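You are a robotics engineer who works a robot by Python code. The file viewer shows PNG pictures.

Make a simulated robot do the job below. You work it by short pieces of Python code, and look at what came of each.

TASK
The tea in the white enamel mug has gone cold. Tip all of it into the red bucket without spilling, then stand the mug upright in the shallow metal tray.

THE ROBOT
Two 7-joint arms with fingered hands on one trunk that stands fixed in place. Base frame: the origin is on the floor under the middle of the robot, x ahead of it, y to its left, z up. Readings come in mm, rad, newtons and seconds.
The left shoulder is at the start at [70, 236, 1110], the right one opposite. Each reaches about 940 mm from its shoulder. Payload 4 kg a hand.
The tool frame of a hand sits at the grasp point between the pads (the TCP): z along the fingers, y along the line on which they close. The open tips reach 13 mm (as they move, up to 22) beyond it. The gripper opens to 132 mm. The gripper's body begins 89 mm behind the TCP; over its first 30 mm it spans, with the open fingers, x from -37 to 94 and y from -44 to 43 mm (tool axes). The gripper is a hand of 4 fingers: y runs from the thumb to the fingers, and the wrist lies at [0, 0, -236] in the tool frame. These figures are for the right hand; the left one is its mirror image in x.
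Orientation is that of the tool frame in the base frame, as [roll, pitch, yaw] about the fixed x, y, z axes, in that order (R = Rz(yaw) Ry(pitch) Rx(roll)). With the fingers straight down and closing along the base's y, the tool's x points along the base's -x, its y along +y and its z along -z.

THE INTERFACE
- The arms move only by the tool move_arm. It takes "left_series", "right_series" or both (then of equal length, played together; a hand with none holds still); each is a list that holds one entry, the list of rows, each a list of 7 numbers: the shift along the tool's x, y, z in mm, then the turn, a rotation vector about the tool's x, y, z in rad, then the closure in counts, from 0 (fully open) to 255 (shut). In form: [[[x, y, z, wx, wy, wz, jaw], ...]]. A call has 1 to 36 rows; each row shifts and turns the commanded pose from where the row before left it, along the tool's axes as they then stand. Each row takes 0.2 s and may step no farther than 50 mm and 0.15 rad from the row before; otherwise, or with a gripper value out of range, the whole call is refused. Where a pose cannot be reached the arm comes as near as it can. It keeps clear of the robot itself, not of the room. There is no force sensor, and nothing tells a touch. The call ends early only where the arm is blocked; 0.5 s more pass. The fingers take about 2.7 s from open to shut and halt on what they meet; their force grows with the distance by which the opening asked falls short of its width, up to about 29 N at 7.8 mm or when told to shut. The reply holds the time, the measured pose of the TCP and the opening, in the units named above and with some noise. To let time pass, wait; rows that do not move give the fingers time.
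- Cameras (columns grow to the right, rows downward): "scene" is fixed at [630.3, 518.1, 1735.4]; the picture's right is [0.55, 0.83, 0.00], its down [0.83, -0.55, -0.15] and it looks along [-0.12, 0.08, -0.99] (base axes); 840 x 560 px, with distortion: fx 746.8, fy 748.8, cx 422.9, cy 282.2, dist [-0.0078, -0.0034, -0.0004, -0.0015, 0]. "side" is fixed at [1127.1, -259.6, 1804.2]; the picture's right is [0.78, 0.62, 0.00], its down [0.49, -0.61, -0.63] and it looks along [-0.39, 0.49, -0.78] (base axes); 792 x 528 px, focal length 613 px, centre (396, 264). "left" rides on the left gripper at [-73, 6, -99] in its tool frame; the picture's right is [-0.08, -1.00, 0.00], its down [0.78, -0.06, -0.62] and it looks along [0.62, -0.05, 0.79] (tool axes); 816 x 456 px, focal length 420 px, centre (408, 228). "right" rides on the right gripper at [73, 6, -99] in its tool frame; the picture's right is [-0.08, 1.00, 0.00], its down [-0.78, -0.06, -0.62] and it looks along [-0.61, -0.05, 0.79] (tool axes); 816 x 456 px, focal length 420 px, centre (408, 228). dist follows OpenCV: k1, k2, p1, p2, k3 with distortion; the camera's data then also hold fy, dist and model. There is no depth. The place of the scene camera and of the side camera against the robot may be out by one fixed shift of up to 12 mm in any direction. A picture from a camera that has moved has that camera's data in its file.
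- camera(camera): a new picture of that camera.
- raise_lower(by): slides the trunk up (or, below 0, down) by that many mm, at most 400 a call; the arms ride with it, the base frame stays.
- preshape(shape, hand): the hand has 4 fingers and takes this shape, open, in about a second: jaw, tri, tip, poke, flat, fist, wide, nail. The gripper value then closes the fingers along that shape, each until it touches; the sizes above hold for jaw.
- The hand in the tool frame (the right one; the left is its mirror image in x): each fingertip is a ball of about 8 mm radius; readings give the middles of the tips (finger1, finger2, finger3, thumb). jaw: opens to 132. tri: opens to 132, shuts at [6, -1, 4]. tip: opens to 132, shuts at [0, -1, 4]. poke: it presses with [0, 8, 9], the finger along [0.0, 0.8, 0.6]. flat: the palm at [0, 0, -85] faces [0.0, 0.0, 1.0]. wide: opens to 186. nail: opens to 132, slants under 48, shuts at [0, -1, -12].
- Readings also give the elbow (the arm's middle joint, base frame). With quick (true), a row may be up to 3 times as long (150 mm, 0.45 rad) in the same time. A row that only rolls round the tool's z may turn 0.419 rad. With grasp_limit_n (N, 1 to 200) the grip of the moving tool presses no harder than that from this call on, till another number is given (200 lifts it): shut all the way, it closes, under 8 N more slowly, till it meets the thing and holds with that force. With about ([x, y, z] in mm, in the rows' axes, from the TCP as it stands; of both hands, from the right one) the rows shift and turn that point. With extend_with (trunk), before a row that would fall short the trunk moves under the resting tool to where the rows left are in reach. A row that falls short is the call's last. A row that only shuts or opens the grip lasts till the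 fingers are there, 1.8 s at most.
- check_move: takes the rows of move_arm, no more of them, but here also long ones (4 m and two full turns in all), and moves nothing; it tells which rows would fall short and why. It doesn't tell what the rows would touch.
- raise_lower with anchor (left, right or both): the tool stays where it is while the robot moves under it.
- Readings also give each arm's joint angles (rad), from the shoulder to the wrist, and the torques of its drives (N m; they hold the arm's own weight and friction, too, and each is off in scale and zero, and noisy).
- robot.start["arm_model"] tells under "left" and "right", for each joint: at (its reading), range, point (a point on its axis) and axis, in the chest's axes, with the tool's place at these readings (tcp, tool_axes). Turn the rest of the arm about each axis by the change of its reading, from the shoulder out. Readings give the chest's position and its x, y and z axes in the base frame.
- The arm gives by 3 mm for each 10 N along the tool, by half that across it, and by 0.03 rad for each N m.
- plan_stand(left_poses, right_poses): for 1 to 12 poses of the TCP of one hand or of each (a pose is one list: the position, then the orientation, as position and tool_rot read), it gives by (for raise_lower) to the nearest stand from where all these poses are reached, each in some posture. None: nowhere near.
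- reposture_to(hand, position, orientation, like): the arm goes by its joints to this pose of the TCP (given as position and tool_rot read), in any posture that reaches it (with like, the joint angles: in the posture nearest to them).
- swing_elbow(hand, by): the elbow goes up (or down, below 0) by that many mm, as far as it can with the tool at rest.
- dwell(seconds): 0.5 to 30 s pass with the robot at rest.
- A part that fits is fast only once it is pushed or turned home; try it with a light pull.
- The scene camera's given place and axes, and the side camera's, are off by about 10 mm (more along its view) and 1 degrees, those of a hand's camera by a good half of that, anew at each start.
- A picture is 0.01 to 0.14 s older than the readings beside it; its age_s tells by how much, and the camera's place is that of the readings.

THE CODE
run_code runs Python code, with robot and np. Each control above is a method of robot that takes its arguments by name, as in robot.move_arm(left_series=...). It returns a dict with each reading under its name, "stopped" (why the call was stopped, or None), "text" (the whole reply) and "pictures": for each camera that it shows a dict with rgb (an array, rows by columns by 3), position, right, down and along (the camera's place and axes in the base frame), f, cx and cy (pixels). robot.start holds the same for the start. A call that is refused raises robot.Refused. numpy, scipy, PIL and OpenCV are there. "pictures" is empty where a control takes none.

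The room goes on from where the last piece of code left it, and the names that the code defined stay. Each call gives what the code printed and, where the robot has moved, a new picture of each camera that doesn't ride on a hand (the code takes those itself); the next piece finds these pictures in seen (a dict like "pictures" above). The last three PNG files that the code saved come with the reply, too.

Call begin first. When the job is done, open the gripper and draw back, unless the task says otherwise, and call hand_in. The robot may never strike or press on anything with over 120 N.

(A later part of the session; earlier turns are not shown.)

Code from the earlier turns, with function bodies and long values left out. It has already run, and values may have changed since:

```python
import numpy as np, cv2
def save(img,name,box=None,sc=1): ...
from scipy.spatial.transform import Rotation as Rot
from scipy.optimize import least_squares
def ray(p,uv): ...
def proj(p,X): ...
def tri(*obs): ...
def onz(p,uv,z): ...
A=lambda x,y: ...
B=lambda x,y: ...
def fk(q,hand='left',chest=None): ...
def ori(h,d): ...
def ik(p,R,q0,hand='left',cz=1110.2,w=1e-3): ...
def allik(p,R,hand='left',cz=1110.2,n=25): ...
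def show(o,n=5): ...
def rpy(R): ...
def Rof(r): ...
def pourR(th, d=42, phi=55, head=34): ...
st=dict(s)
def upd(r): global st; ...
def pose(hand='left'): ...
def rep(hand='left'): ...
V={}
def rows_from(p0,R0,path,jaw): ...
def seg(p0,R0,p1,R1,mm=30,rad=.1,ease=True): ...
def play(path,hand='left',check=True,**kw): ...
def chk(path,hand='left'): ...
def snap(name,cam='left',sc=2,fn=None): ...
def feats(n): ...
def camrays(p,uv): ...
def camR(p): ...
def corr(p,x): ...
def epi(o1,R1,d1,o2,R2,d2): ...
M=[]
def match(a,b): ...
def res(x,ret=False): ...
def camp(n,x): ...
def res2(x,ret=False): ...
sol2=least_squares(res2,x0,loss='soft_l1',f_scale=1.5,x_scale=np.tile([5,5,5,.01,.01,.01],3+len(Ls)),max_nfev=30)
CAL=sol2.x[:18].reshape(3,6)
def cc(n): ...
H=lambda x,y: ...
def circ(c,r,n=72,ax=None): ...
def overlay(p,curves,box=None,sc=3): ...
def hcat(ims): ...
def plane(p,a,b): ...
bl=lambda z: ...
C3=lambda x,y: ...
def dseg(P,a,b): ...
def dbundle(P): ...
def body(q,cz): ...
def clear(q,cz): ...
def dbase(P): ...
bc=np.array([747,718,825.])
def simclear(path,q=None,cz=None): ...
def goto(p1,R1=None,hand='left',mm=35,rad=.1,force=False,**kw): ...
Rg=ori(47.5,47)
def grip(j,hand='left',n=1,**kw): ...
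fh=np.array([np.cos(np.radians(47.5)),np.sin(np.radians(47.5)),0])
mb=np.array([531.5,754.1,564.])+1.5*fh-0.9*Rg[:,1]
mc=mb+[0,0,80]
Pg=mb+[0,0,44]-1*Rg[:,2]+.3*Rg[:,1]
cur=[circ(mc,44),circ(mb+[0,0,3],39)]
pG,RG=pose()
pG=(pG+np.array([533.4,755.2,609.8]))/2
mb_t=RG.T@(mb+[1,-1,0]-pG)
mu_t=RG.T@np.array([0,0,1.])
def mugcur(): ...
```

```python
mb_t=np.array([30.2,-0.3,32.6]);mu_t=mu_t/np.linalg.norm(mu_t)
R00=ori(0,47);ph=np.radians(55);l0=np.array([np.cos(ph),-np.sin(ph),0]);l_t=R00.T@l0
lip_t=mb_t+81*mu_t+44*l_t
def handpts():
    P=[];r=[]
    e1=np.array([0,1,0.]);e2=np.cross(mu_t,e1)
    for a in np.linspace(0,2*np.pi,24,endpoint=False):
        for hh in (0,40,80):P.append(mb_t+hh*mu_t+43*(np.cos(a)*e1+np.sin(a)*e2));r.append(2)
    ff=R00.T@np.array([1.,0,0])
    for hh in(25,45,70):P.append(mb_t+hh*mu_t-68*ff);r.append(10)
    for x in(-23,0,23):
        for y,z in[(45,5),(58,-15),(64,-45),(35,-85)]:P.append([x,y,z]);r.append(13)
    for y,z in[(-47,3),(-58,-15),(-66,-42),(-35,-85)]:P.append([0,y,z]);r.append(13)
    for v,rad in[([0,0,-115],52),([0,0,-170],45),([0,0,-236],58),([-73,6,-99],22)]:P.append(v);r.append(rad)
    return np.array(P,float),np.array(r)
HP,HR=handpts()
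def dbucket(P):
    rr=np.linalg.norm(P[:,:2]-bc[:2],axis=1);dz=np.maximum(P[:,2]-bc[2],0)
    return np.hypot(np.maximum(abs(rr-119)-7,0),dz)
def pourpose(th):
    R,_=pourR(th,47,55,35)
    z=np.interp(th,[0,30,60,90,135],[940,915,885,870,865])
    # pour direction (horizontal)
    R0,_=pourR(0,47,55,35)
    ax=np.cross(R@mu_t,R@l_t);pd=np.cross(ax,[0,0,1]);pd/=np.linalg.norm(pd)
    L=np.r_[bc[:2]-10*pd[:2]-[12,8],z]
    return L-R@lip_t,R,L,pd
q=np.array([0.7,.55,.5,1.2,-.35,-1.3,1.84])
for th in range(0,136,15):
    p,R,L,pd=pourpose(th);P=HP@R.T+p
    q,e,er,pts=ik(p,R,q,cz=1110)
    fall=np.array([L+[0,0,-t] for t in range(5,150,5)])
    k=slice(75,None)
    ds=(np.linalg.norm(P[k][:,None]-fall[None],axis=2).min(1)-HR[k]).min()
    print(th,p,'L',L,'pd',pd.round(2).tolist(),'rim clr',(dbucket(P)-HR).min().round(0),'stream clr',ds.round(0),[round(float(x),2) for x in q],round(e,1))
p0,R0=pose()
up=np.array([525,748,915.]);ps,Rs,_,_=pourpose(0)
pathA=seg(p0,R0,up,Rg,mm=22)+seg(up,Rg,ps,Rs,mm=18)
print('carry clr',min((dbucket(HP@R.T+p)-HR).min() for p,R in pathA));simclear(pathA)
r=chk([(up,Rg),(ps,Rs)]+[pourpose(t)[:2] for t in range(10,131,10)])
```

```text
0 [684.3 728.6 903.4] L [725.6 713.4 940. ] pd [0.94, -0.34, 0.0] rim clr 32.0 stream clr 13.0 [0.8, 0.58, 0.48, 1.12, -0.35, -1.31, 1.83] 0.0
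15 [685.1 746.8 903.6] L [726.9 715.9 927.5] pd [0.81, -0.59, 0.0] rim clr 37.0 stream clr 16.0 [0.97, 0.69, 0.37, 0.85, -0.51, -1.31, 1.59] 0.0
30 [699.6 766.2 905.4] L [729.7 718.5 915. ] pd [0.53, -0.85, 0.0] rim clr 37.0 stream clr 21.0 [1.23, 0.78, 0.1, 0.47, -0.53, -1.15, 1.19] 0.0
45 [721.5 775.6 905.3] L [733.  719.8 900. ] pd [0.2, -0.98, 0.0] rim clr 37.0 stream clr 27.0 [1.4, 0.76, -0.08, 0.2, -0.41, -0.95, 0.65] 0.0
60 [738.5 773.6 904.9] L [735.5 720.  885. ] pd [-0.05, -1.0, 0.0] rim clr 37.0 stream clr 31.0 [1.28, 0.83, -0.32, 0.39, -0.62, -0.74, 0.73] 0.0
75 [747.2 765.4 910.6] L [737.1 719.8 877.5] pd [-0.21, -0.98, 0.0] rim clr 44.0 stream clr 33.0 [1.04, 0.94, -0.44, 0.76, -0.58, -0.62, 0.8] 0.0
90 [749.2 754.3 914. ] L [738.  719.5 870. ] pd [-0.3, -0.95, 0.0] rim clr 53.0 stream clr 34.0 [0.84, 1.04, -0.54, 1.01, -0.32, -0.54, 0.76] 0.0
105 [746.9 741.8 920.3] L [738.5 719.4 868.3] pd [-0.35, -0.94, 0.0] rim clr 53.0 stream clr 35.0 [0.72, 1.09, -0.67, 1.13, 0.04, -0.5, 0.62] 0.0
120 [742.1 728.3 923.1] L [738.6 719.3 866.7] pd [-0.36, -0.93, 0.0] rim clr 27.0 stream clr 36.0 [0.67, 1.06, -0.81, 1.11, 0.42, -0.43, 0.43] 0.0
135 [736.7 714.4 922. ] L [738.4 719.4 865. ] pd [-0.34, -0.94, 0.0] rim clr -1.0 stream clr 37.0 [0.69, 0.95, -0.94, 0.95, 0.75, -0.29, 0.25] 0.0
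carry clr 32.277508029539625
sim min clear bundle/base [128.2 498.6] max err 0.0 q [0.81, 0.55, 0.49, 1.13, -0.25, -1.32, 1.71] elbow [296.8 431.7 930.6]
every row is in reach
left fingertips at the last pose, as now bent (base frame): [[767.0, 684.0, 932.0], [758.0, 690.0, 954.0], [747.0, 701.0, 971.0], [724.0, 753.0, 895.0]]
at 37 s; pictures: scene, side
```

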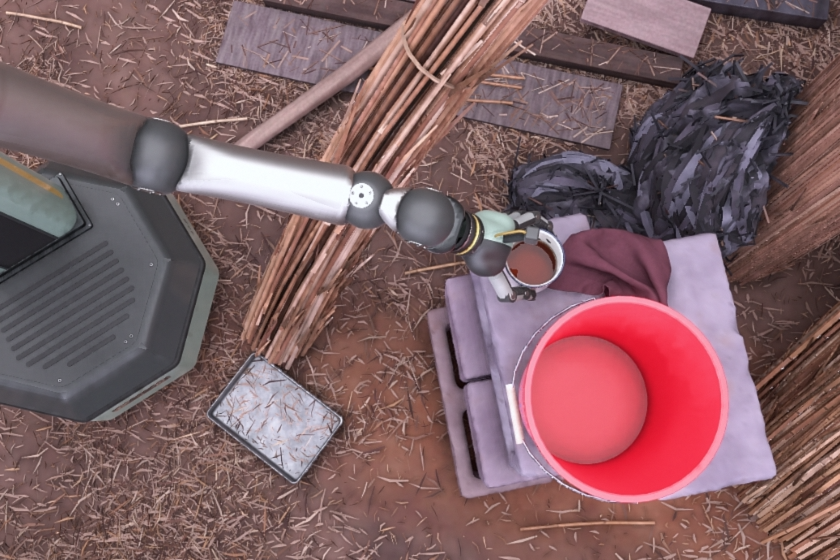

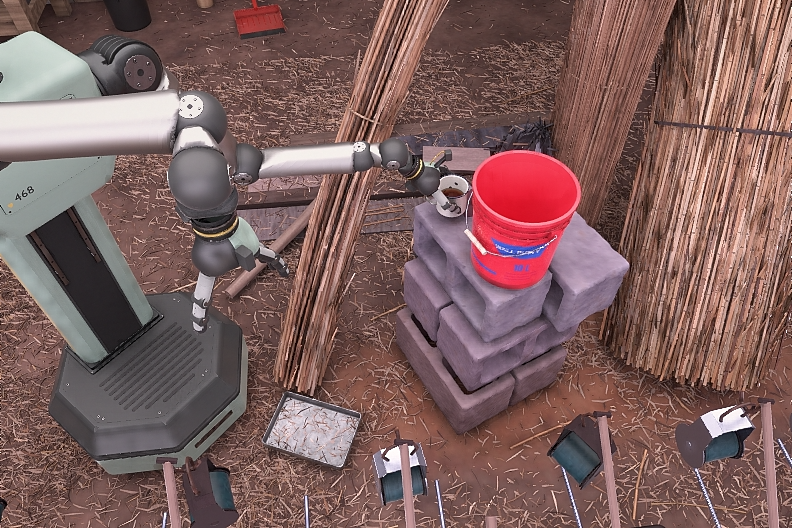

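```python
PH=60;ph=np.radians(PH);l_t=R00.T@np.array([np.cos(ph),-np.sin(ph),0]);lip_t=mb_t+81*mu_t+44*l_t
from scipy.interpolate import PchipInterpolator as PC
zf=PC([0,30,60,90,125],[940,915,887,875,888]);of=PC([0,45,90,125],[28,30,20,14])
def pourpose(th):
    R,_=pourR(th,47,PH,35)
    ax=np.cross(R@mu_t,R@l_t);pd=np.cross(ax,[0,0,1]);pd/=np.linalg.norm(pd)
    L=np.r_[bc[:2]-8*pd[:2]-of(th)*np.array([.82,.57]),zf(th)]
    return L-R@lip_t,R,L,pd
q=np.array([0.7,.55,.5,1.2,-.35,-1.3,1.84])
for th in list(range(0,121,15))+[125]:
    p,R,L,pd=pourpose(th);P=HP@R.T+p
    q,e,er,pts=ik(p,R,q,cz=1110)
    fall=np.array([L+[0,0,-t] for t in range(5,150,5)]);k=slice(75,None)
    ds=(np.linalg.norm(P[k][:,None]-fall[None],axis=2).min(1)-HR[k]).min()
    print(th,p,'L',L,'rim clr',(dbucket(P)-HR).min().round(0),'stream clr',ds.round(0),[round(float(x),2) for x in q],round(e,1))
ps,Rs,_,_=pourpose(0)
goto(up,Rg,mm=22);rep()
if np.linalg.norm(pose()[0]-up)<6:
    goto(ps,Rs,mm=18);rep()
snap('L13')
```

```text
0 [676.9 724.1 903.4] L [716.8 705.4 940. ] rim clr 32.0 stream clr 9.0 [0.77, 0.56, 0.51, 1.17, -0.37, -1.33, 1.83] 0.0
15 [678.1 741.2 903.9] L [716.9 706.6 927.9] rim clr 34.0 stream clr 12.0 [0.91, 0.67, 0.42, 0.95, -0.53, -1.34, 1.6] 0.0
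30 [692.1 757.8 905.4] L [718.7 708.  915. ] rim clr 34.0 stream clr 18.0 [1.06, 0.77, 0.22, 0.7, -0.63, -1.2, 1.3] 0.0
45 [711.3 764.9 905.1] L [721.  708.8 899.8] rim clr 36.0 stream clr 23.0 [1.11, 0.81, 0.03, 0.61, -0.65, -1.01, 1.01] 0.0
60 [727.4 763.6 906.9] L [724.4 710.  887. ] rim clr 40.0 stream clr 28.0 [1.0, 0.86, -0.09, 0.74, -0.65, -0.84, 0.87] 0.0
75 [738.2 758.  912. ] L [729.  712.2 878.9] rim clr 48.0 stream clr 31.0 [0.84, 0.93, -0.21, 0.93, -0.51, -0.69, 0.79] 0.0
90 [743.  749.4 919. ] L [732.8 714.3 875. ] rim clr 53.0 stream clr 32.0 [0.68, 1.0, -0.33, 1.09, -0.24, -0.58, 0.69] 0.0
105 [743.  738.4 929.2] L [735.4 715.8 877.2] rim clr 57.0 stream clr 33.0 [0.6, 1.03, -0.47, 1.16, 0.1, -0.49, 0.54] 0.0
120 [740.6 726.3 940.8] L [737.5 717.2 884.4] rim clr 43.0 stream clr 34.0 [0.58, 1.01, -0.61, 1.13, 0.43, -0.38, 0.35] 0.0
125 [739.6 722.  945.1] L [738.  717.6 888. ] rim clr 38.0 stream clr 34.0 [0.59, 0.99, -0.65, 1.1, 0.53, -0.34, 0.28] 0.0
err [ 0.   0.3 -0.3] [-0.1 -0.2 -0.1]
t 41.1 left [525.  748.3 914.7] [-3.137, 0.752, -2.312] w 71.6 
  q [0.525, 0.473, 0.798, 1.665, -0.255, -1.602, 1.719] elbow [240.1, 414.6, 864.0] chest [3.0, 2.9, 1107.7] 
  tq [16.14, 14.65, -0.22, 7.97, 0.12, 1.08, -0.01]
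err [-0.8  0.1  1.4] [-0.2  0.2  0. ]
t 44.9 left [676.1 724.2 904.8] [-3.141, 0.746, -2.53] w 71.5 
  q [0.777, 0.536, 0.531, 1.216, -0.276, -1.374, 1.724] elbow [293.3, 423.6, 920.9] chest [3.7, 1.8, 1109.1] 
  tq [20.86, 11.59, 0.36, 9.27, 0.22, 1.11, 0.07]
at 45 s; pictures: scene, side, L13.png
```

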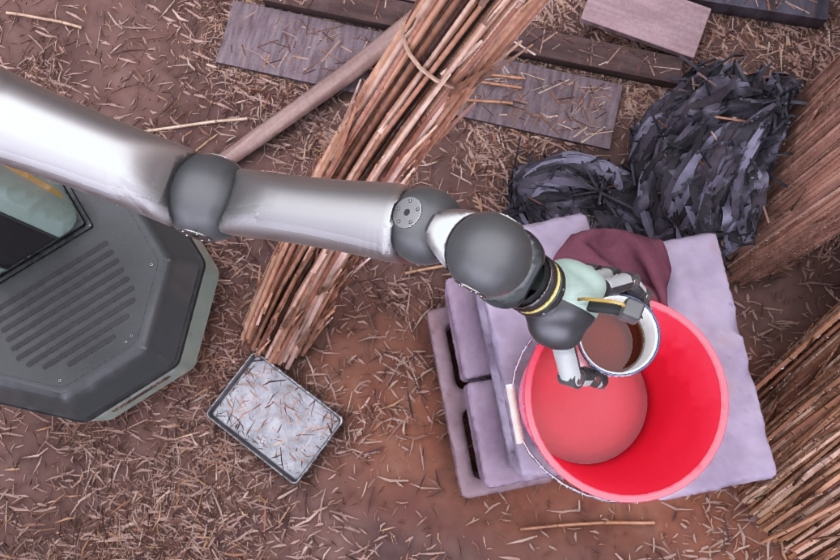

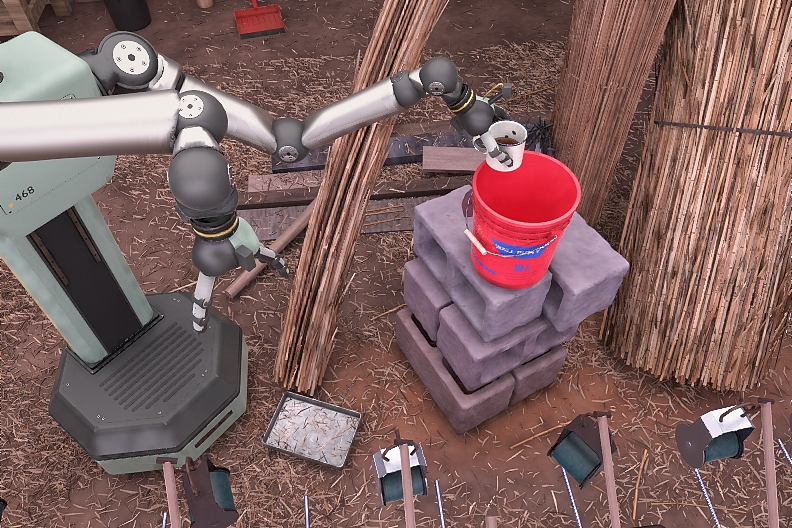

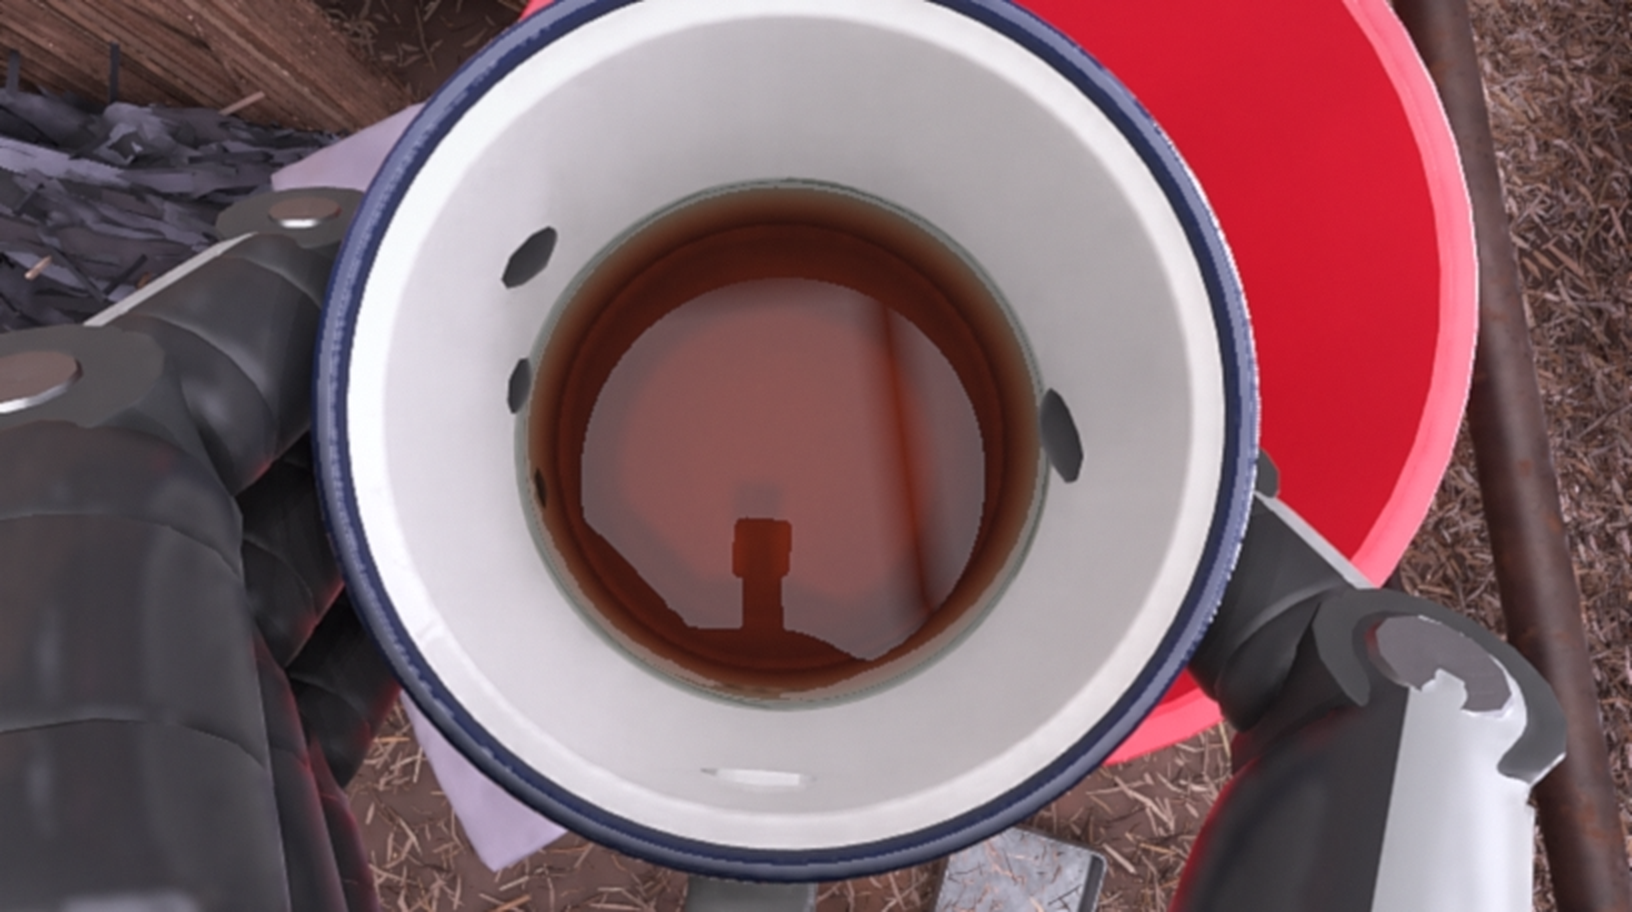

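```python
def tilt(a,b,step):
    n=int(np.ceil(abs(b-a)/step*1.25));x=np.arange(1,n+1)/n
    v=np.minimum(1,np.minimum((x-.5/n)/.2,(1-x+.5/n)/.2));s_=np.cumsum(v)/v.sum()
    path=[pourpose(a+(b-a)*k)[:2] for k in s_]
    ok=play(path);p,R=pose();u=R@mu_t
    print(ok,'tilt',np.degrees(np.arccos(u[2])).round(1),'lip',p+R@lip_t,'want',pourpose(b)[2])
    return ok
r=chk([pourpose(t)[:2] for t in range(5,126,5)])
tilt(0,36,2.5);rep();snap('L14')
```

```text
every row is in reach
left fingertips at the last pose, as now bent (base frame): [[767.0, 688.0, 957.0], [758.0, 696.0, 978.0], [746.0, 708.0, 993.0], [727.0, 753.0, 912.0]]
True tilt 35.8 lip [719.4 708.3 907.5] want [719.6 708.4 909.2]
t 48.9 left [699.9 762.  903.8] [2.567, 0.347, 2.657] w 71.5 
  q [1.049, 0.757, 0.243, 0.726, -0.592, -1.194, 1.082] elbow [297.6, 480.3, 1014.5] chest [3.7, 2.2, 1109.1] 
  tq [21.55, 9.03, 2.32, 9.59, 0.56, 0.92, 0.06]
at 50 s; pictures: scene, side, L14.png
```

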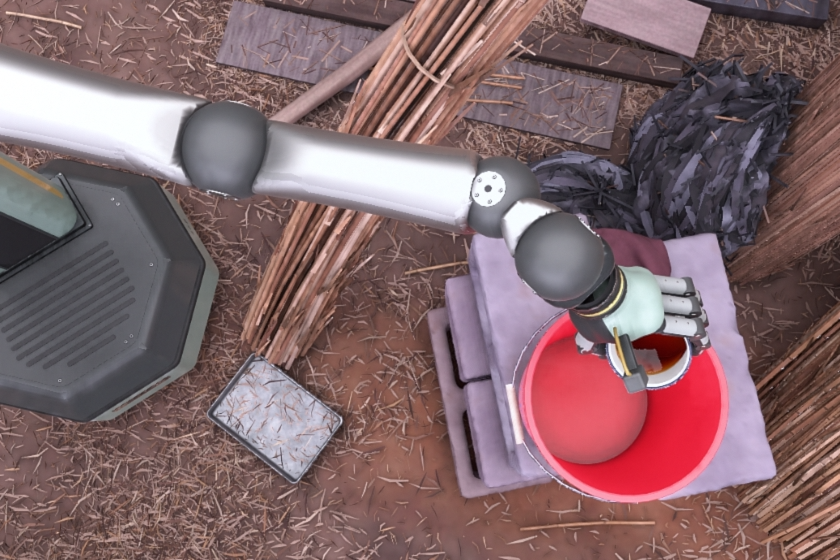

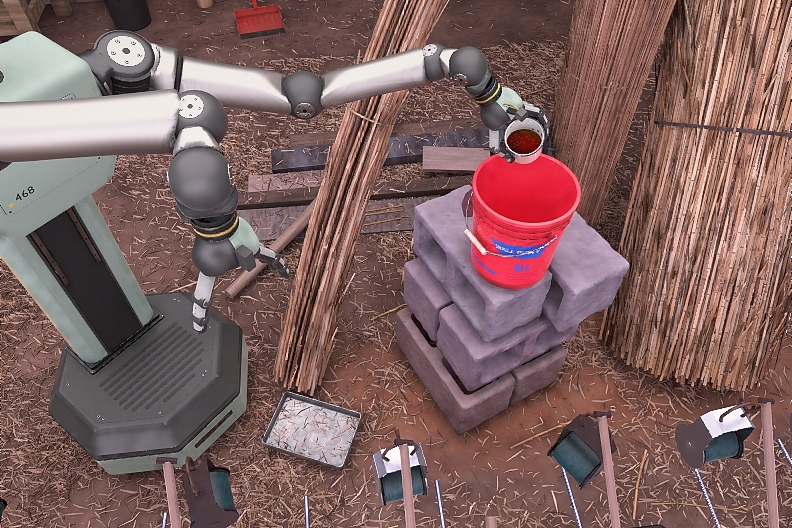

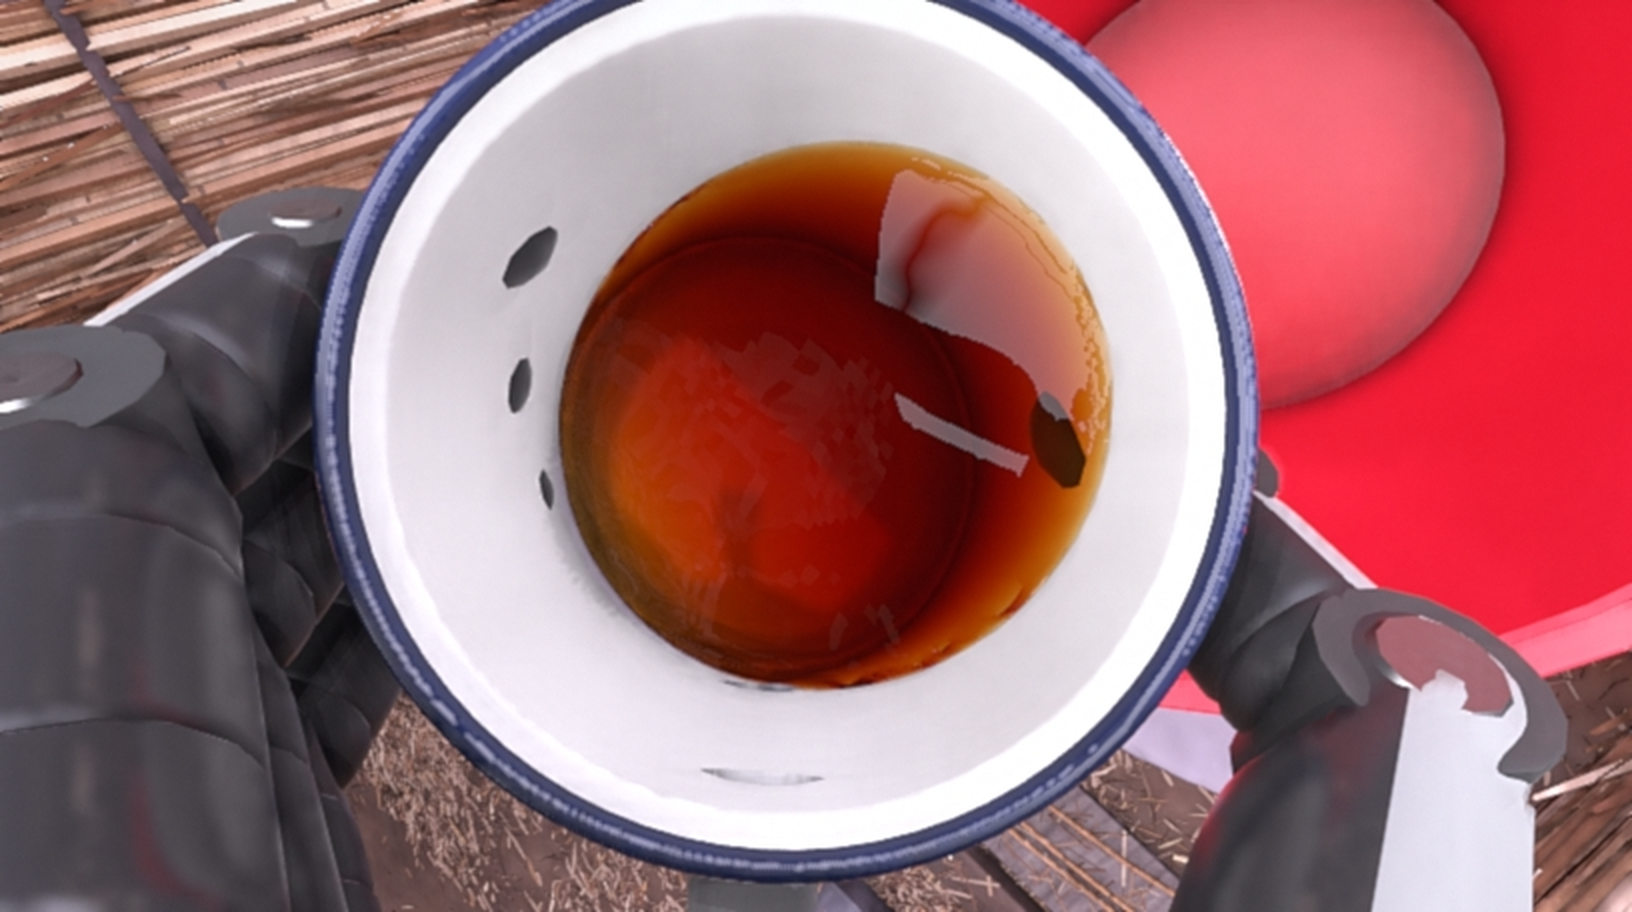

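```python
ok=tilt(36,75,2.0);snap('L15');rep()
```

```text
True tilt 74.4 lip [729.7 711.6 881. ] want [729.  712.2 878.9]
t 54.6 left [738.9 757.6 913.8] [2.129, -0.172, 2.074] w 71.5 
  q [0.81, 0.906, -0.106, 0.972, -0.517, -0.742, 0.733] elbow [244.4, 504.0, 982.7] chest [4.9, 2.9, 1107.0] 
  tq [19.42, 13.22, 6.81, 7.08, 1.51, 0.81, 0.0]
at 55 s; pictures: scene, side, L15.png
```

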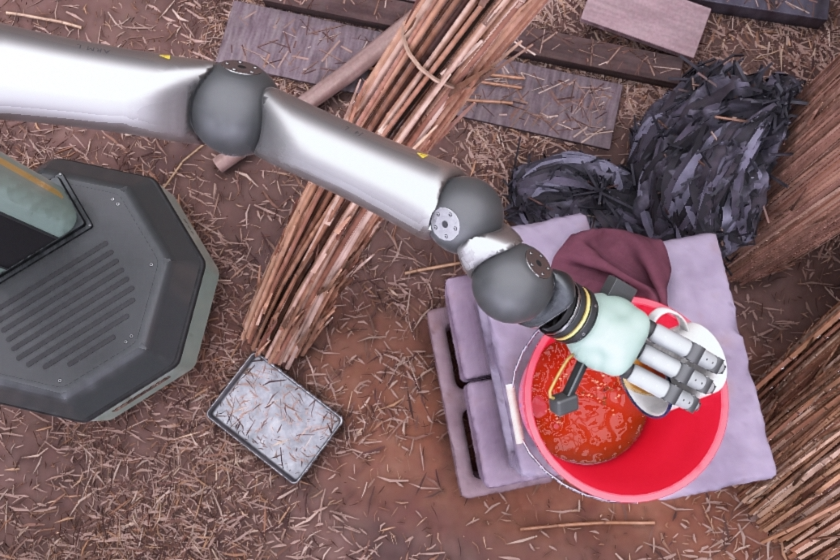

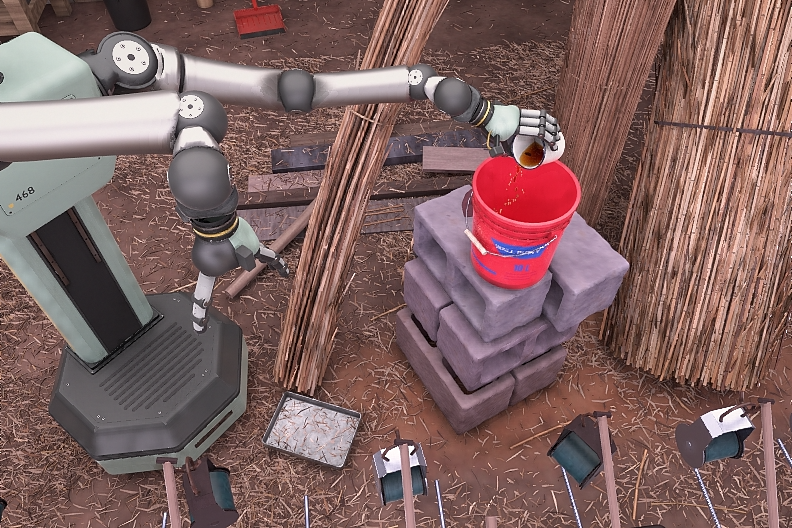

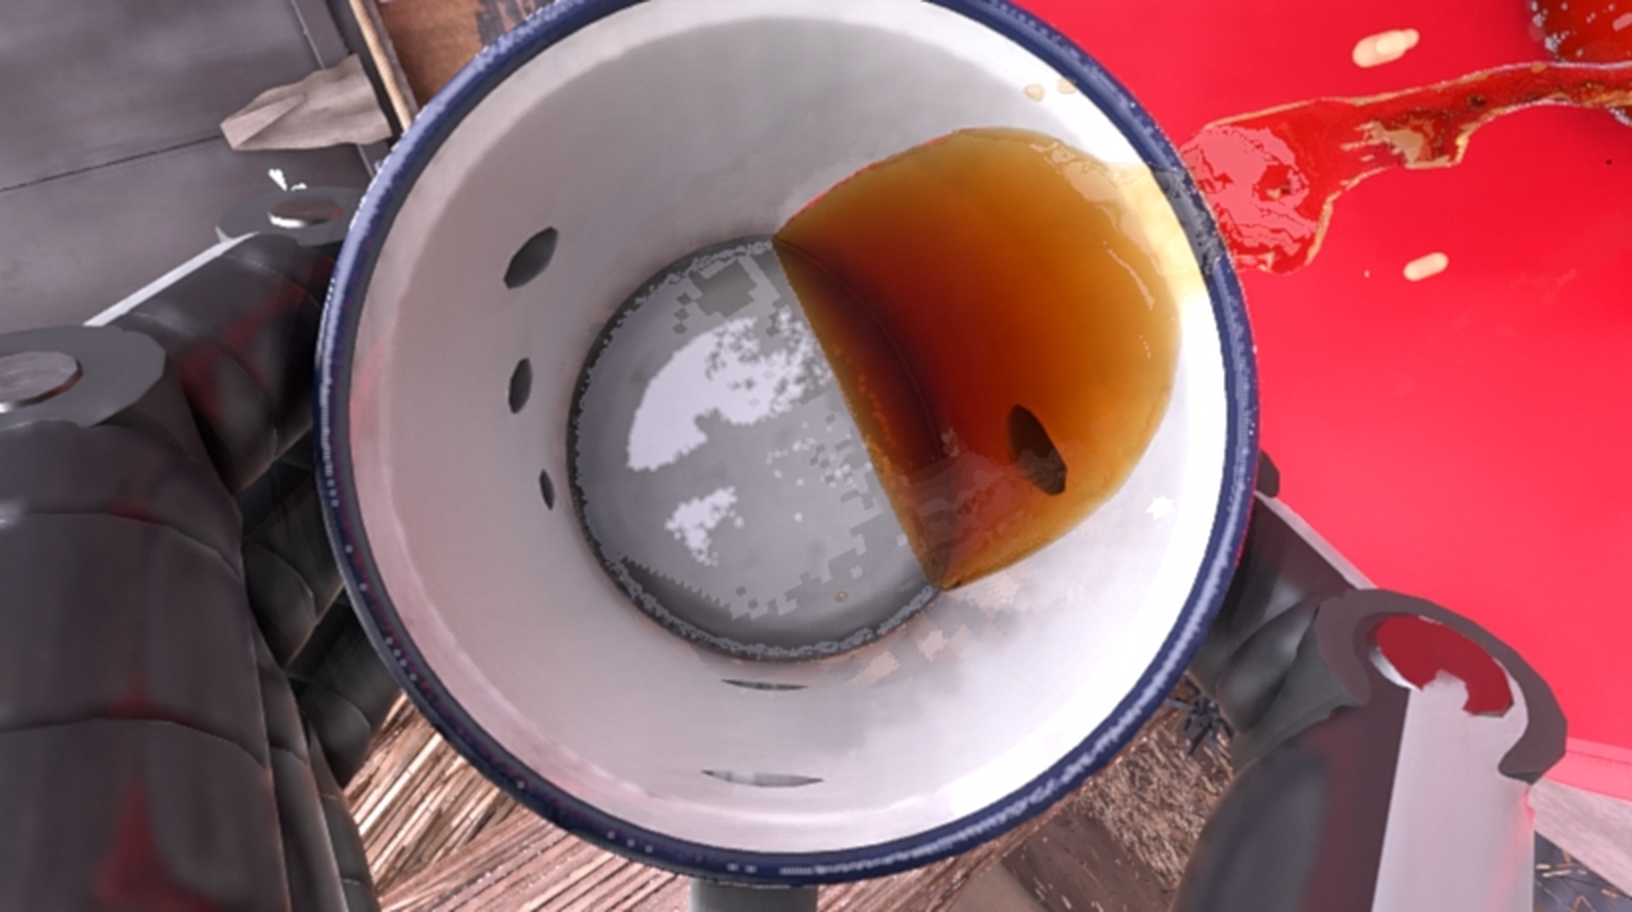

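```python
ok=tilt(75,122,2.0);snap('L16',sc=1);upd(robot.dwell(seconds=5));snap('L17');rep()
```

```text
True tilt 122.1 lip [738.1 718.1 885.4] want [737.7 717.3 885.8]
t 70.6 left [740.6 725.2 942. ] [1.435, -0.738, 2.278] w 71.4 
  q [0.532, 0.97, -0.499, 1.157, 0.456, -0.351, 0.232] elbow [200.7, 513.6, 942.4] chest [4.7, 2.8, 1107.0] 
  tq [17.67, 15.12, 8.65, 4.18, 2.0, 0.75, 0.02]
at 71 s; pictures: scene, side, L16.png, L17.png
```

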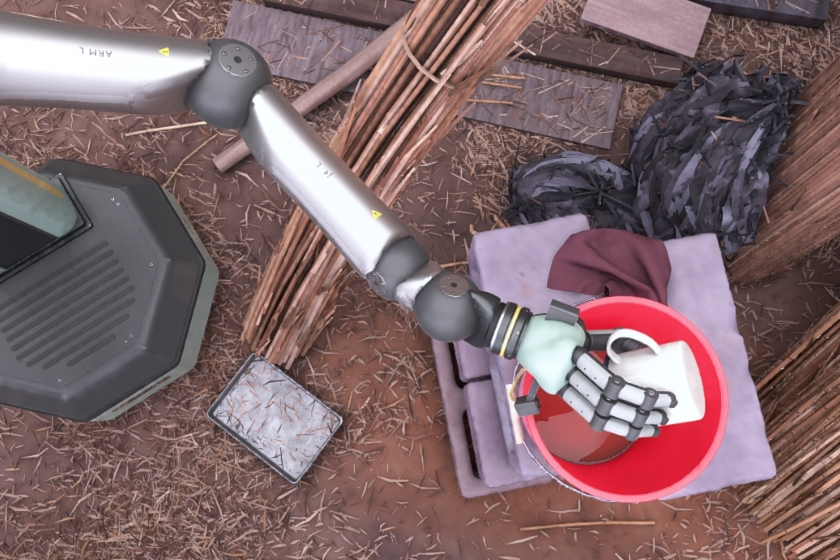

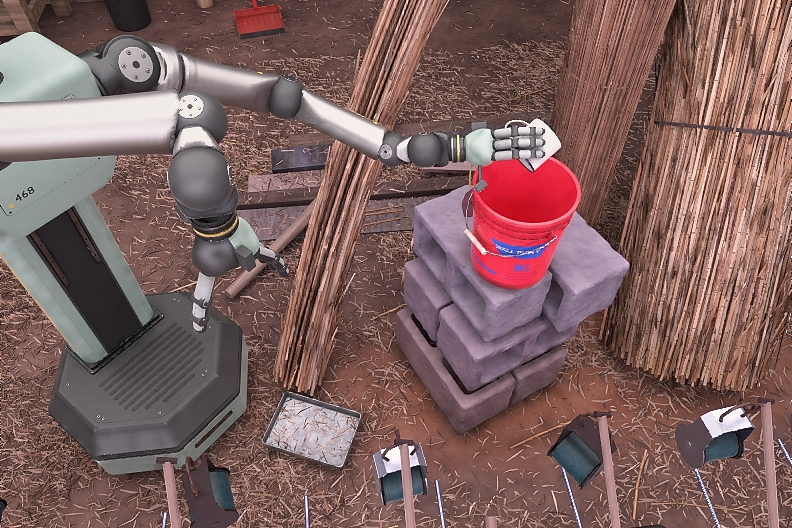

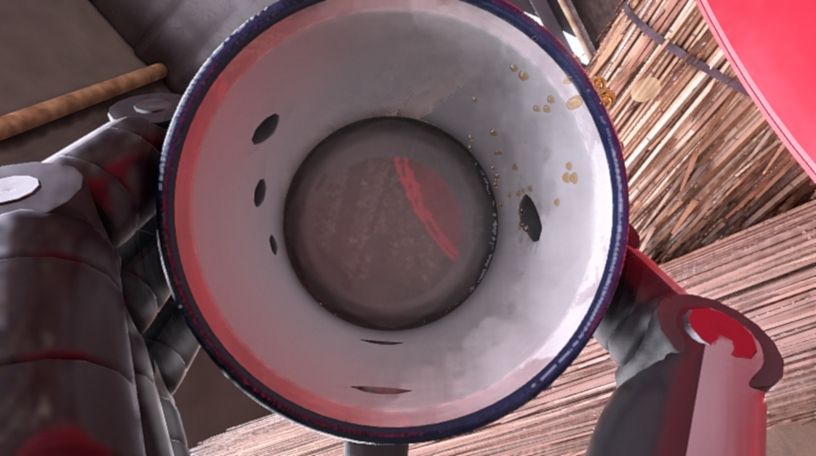

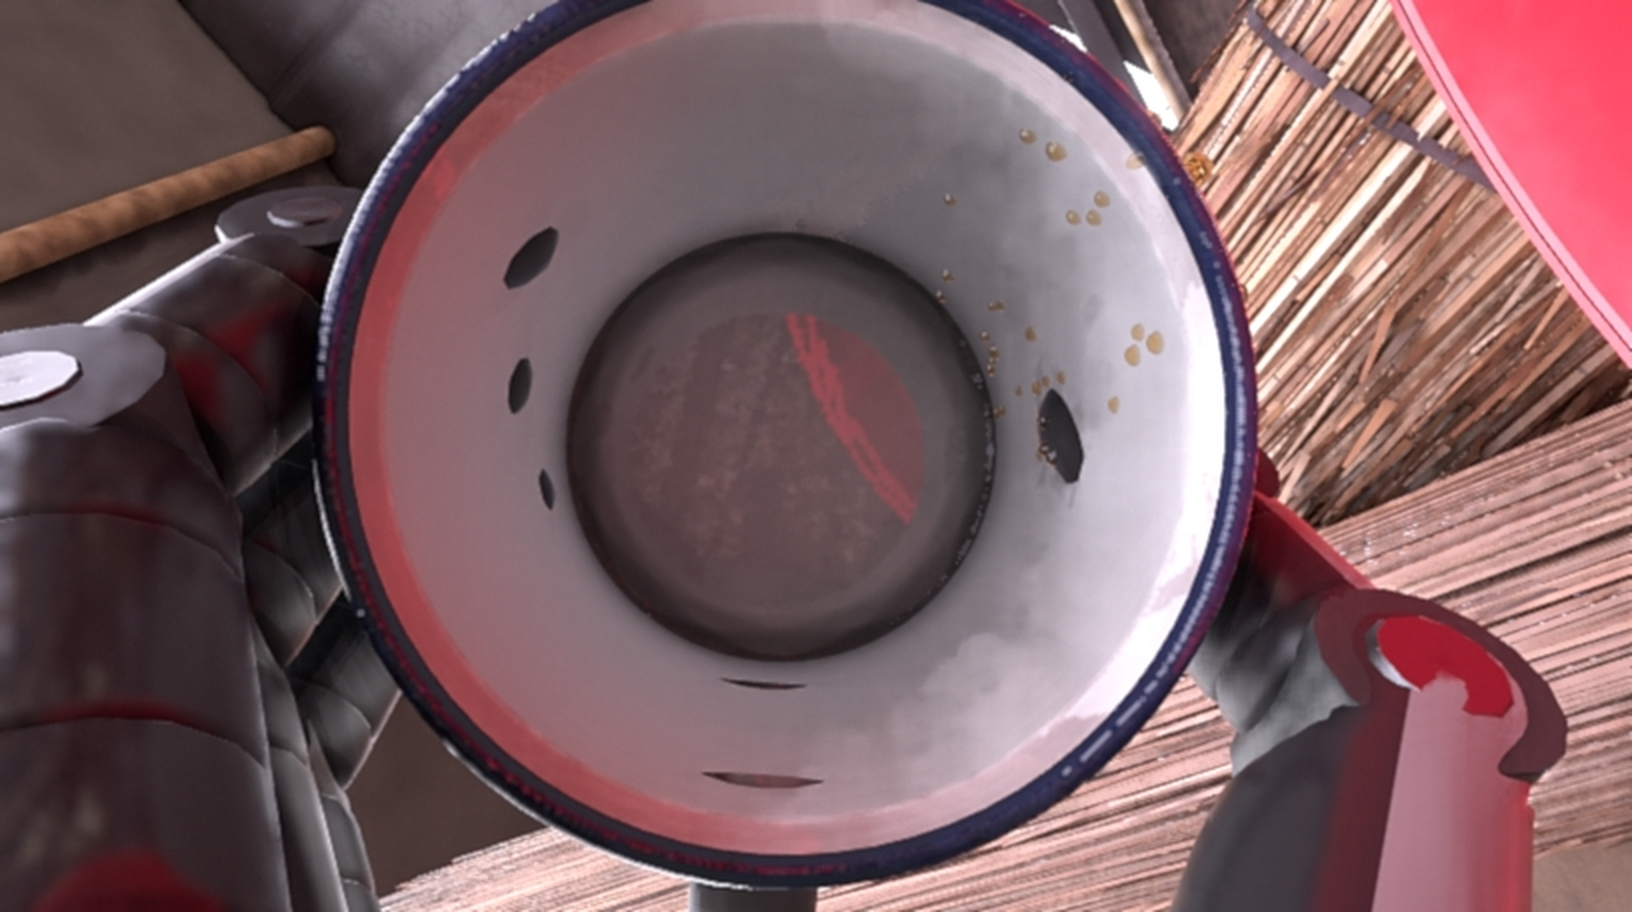

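```python
upd(robot.dwell(seconds=5));snap('L18',sc=1)
ok=tilt(122,60,3.5) and tilt(60,0,3.5);upd(robot.dwell(seconds=1.5));snap('L19');rep()
```

```text
True tilt 59.8 lip [723.6 709.6 887.5] want [724.4 710.  887. ]
True tilt 0.3 lip [717.  706.2 938.6] want [716.8 705.4 940. ]
t 87.1 left [677.2 725.3 902.1] [3.132, 0.753, -2.537] w 71.1 
  q [0.77, 0.546, 0.52, 1.208, -0.305, -1.353, 1.759] elbow [289.1, 429.3, 919.9] chest [4.5, 2.7, 1108.9] 
  tq [20.16, 11.3, 0.97, 8.33, 0.19, 0.92, -0.02]
at 87 s; pictures: scene, side, L18.png, L19.png
```

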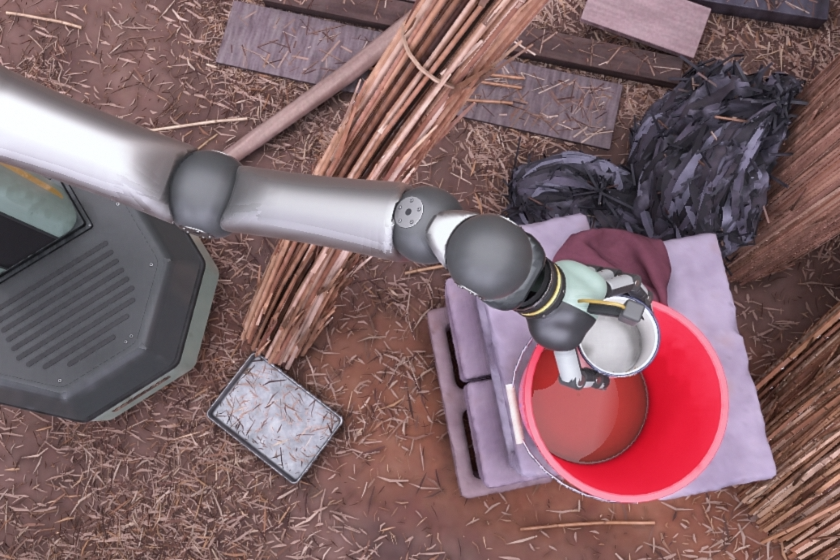

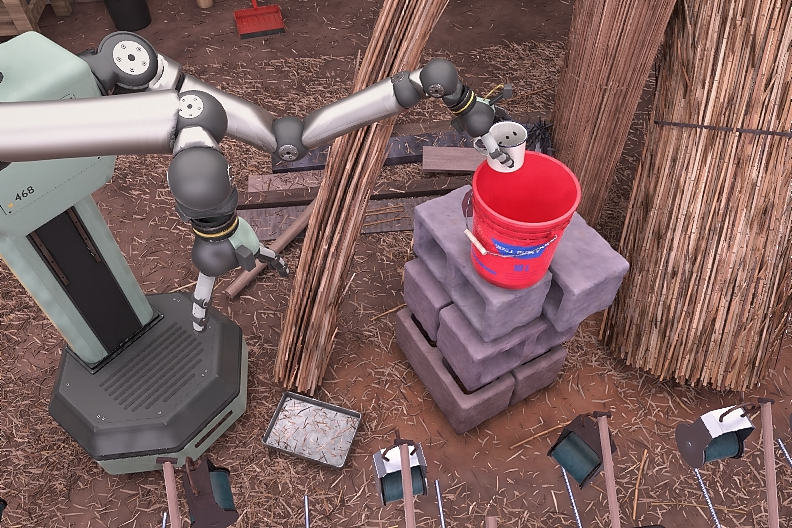

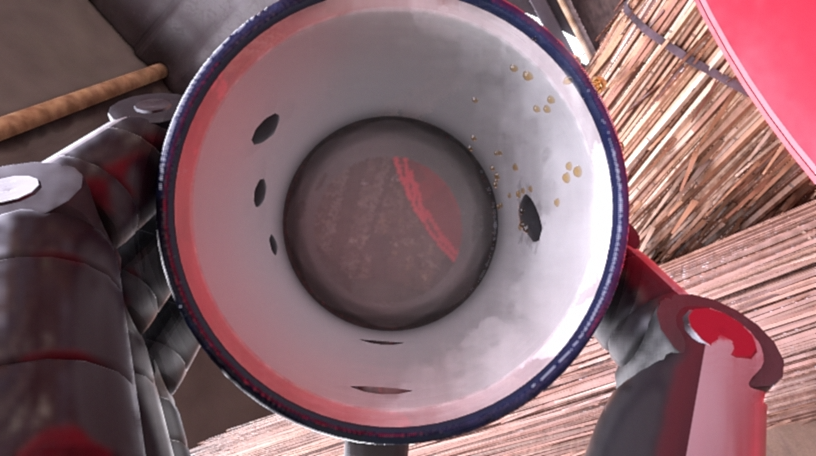

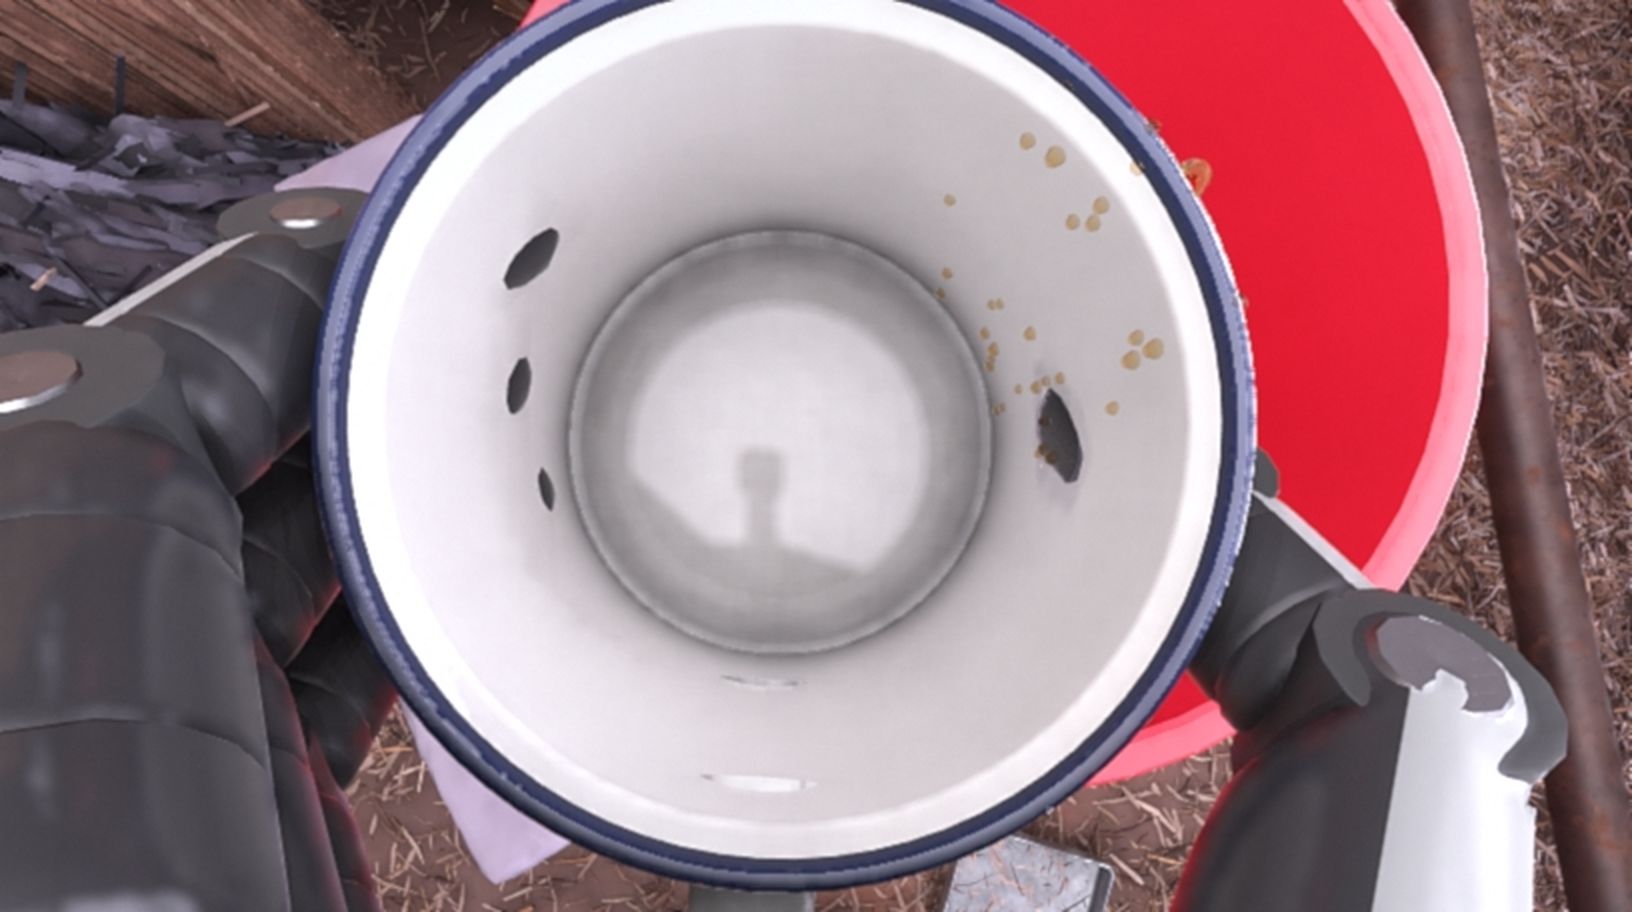

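```python
TC=np.array([[545.6,327.7],[609.1,161.6],[367.7,71.9],[308.6,234.5]]);tc=TC.mean(0)
ta=(TC[0]+TC[1]-TC[2]-TC[3]);ta/=np.linalg.norm(ta);tb=np.array([-ta[1],ta[0]]);print(tc,ta.round(2).tolist())
allX=[]
for a,b,da,db in M:
    if np.linalg.norm(camp(a,sol2.x)[0]-camp(b,sol2.x)[0])<200:continue
    e,X,_,_=epi(*camp(a,sol2.x),da,*camp(b,sol2.x),db);X=X[abs(e*420)<.4]
    u=abs((X[:,:2]-tc)@ta);v=abs((X[:,:2]-tc)@tb);k=(u<105)&(v<68)&(abs(X[:,2])<50);k2=(u<300)&(v<260)&((u>150)|(v>110))&(abs(X[:,2])<50)
    if k.sum()>3:print(a,b,k.sum(),'tray z',np.median(X[k,2]).round(1),'floor',np.median(X[k2,2]).round(1))
# mug pose in grip from the blue rim
def rimpts(p):
    im=p['rgb'].astype(float);R_,G_,B_=im[...,0],im[...,1],im[...,2];out=[]
    c=np.array([392,205.])
    for a in np.linspace(0,2*np.pi,180,endpoint=False):
        rr=np.arange(195,250,.25);uv=c+rr[:,None]*[np.cos(a),np.sin(a)]
        if uv[:,1].min()<1 or uv[:,1].max()>454.5 and False:continue
        uv=uv[uv[:,1]<454.5];g=cv2.remap(G_.astype(np.float32),(uv[:,0]-.5).astype(np.float32)[None],(uv[:,1]-.5).astype(np.float32)[None],cv2.INTER_LINEAR)[0]
        d=np.diff(g);i=np.argmin(d)
        if d[i]<-8:out.append((uv[i]+uv[i+1])/2)
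    return np.array(out)
def fitrim(n):
    p=cc(n);tp,tR=V[n]['tp'],V[n]['tR']
    q=dict(V['L11']);o,Rc=corr(V[n],CAL[0]);Rc=tR.T@Rc
    Rn=np.array([[-0.08,-1,0],[0.78,-0.06,-0.62],[0.62,-0.05,0.79]]).T;U,_,Vt=np.linalg.svd(Rn);Rn=U@Vt
    o=np.array([-73,6,-99.])+Rn@CAL[0,:3];Rc=Rn@Rot.from_rotvec(CAL[0,3:]).as_matrix()
    d=camrays(V[n],rimpts(V[n]))@Rc.T
    def f(x):
        u=Rot.from_rotvec([x[3]*.733,x[4],-x[3]*.68]).apply(mu_t);c=x[:3]
        X=o+d*(((c-o)@u)/(d@u))[:,None];return np.linalg.norm(X-c,axis=1)-42
    s_=least_squares(f,np.r_[mb_t+80*mu_t,0,0],loss='soft_l1',f_scale=.1)
    return s_.x[:3],np.degrees(s_.x[3:]),np.std(s_.fun).round(3)
for n in['L10','L11','L12','L13','L19']:print(n,fitrim(n))
print('model rim',mb_t+80*mu_t)
p0,R0=pose()
W=[(np.array([600,560,905.]),ori(28,47)),(np.array([560,400,760.]),ori(12,47)),(np.array([520,260,520.]),ori(4,47))]
path=[];a,b=p0,R0
for w in W:path+=seg(a,b,*w,mm=30);a,b=w
print('bucket clr',min((dbucket(HP@R.T+p)-HR).min() for p,R in path));q=simclear(path)
r=chk(W)
```

```text
[457.8 198.9] [0.93, 0.36]
L4 S 16 tray z 2.5 floor -0.0
L5 L6 27 tray z 2.3 floor 2.2
L5 S 23 tray z 5.6 floor 2.5
L6 S 29 tray z 2.6 floor 3.1
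S D 5 tray z 1.1 floor 0.1
L10 (array([-24.6,   1.2, -29.7]), array([0. , 0.2]), np.float64(0.3))
L11 (array([-24.4,  -0.1, -30.2]), array([ 0., -0.]), np.float64(0.051))
L12 (array([-23.7,   0. , -30.6]), array([ 0.2, -0.9]), np.float64(0.049))
L13 (array([-23.1,   0.3, -30.9]), array([ 0.7, -2.1]), np.float64(0.778))
L19 (array([-20.1,   1.6, -32.9]), array([ 3.6, -9.2]), np.float64(0.558))
model rim [-24.2  -0.1 -26. ]
bucket clr 30.6025074676204
sim min clear bundle/base [246.1 374.7] max err 0.0 q [-0.27, -0.03, 0.05, 1.72, 0.03, -0.7, 1.56] elbow [  7.4 229.2 766.7]
every row is in reach
left fingertips at the last pose, as now bent (base frame): [[538.0, 299.0, 534.0], [521.0, 304.0, 518.0], [504.0, 301.0, 502.0], [526.0, 212.0, 520.0]]
at 87 s; pictures: scene, side
```

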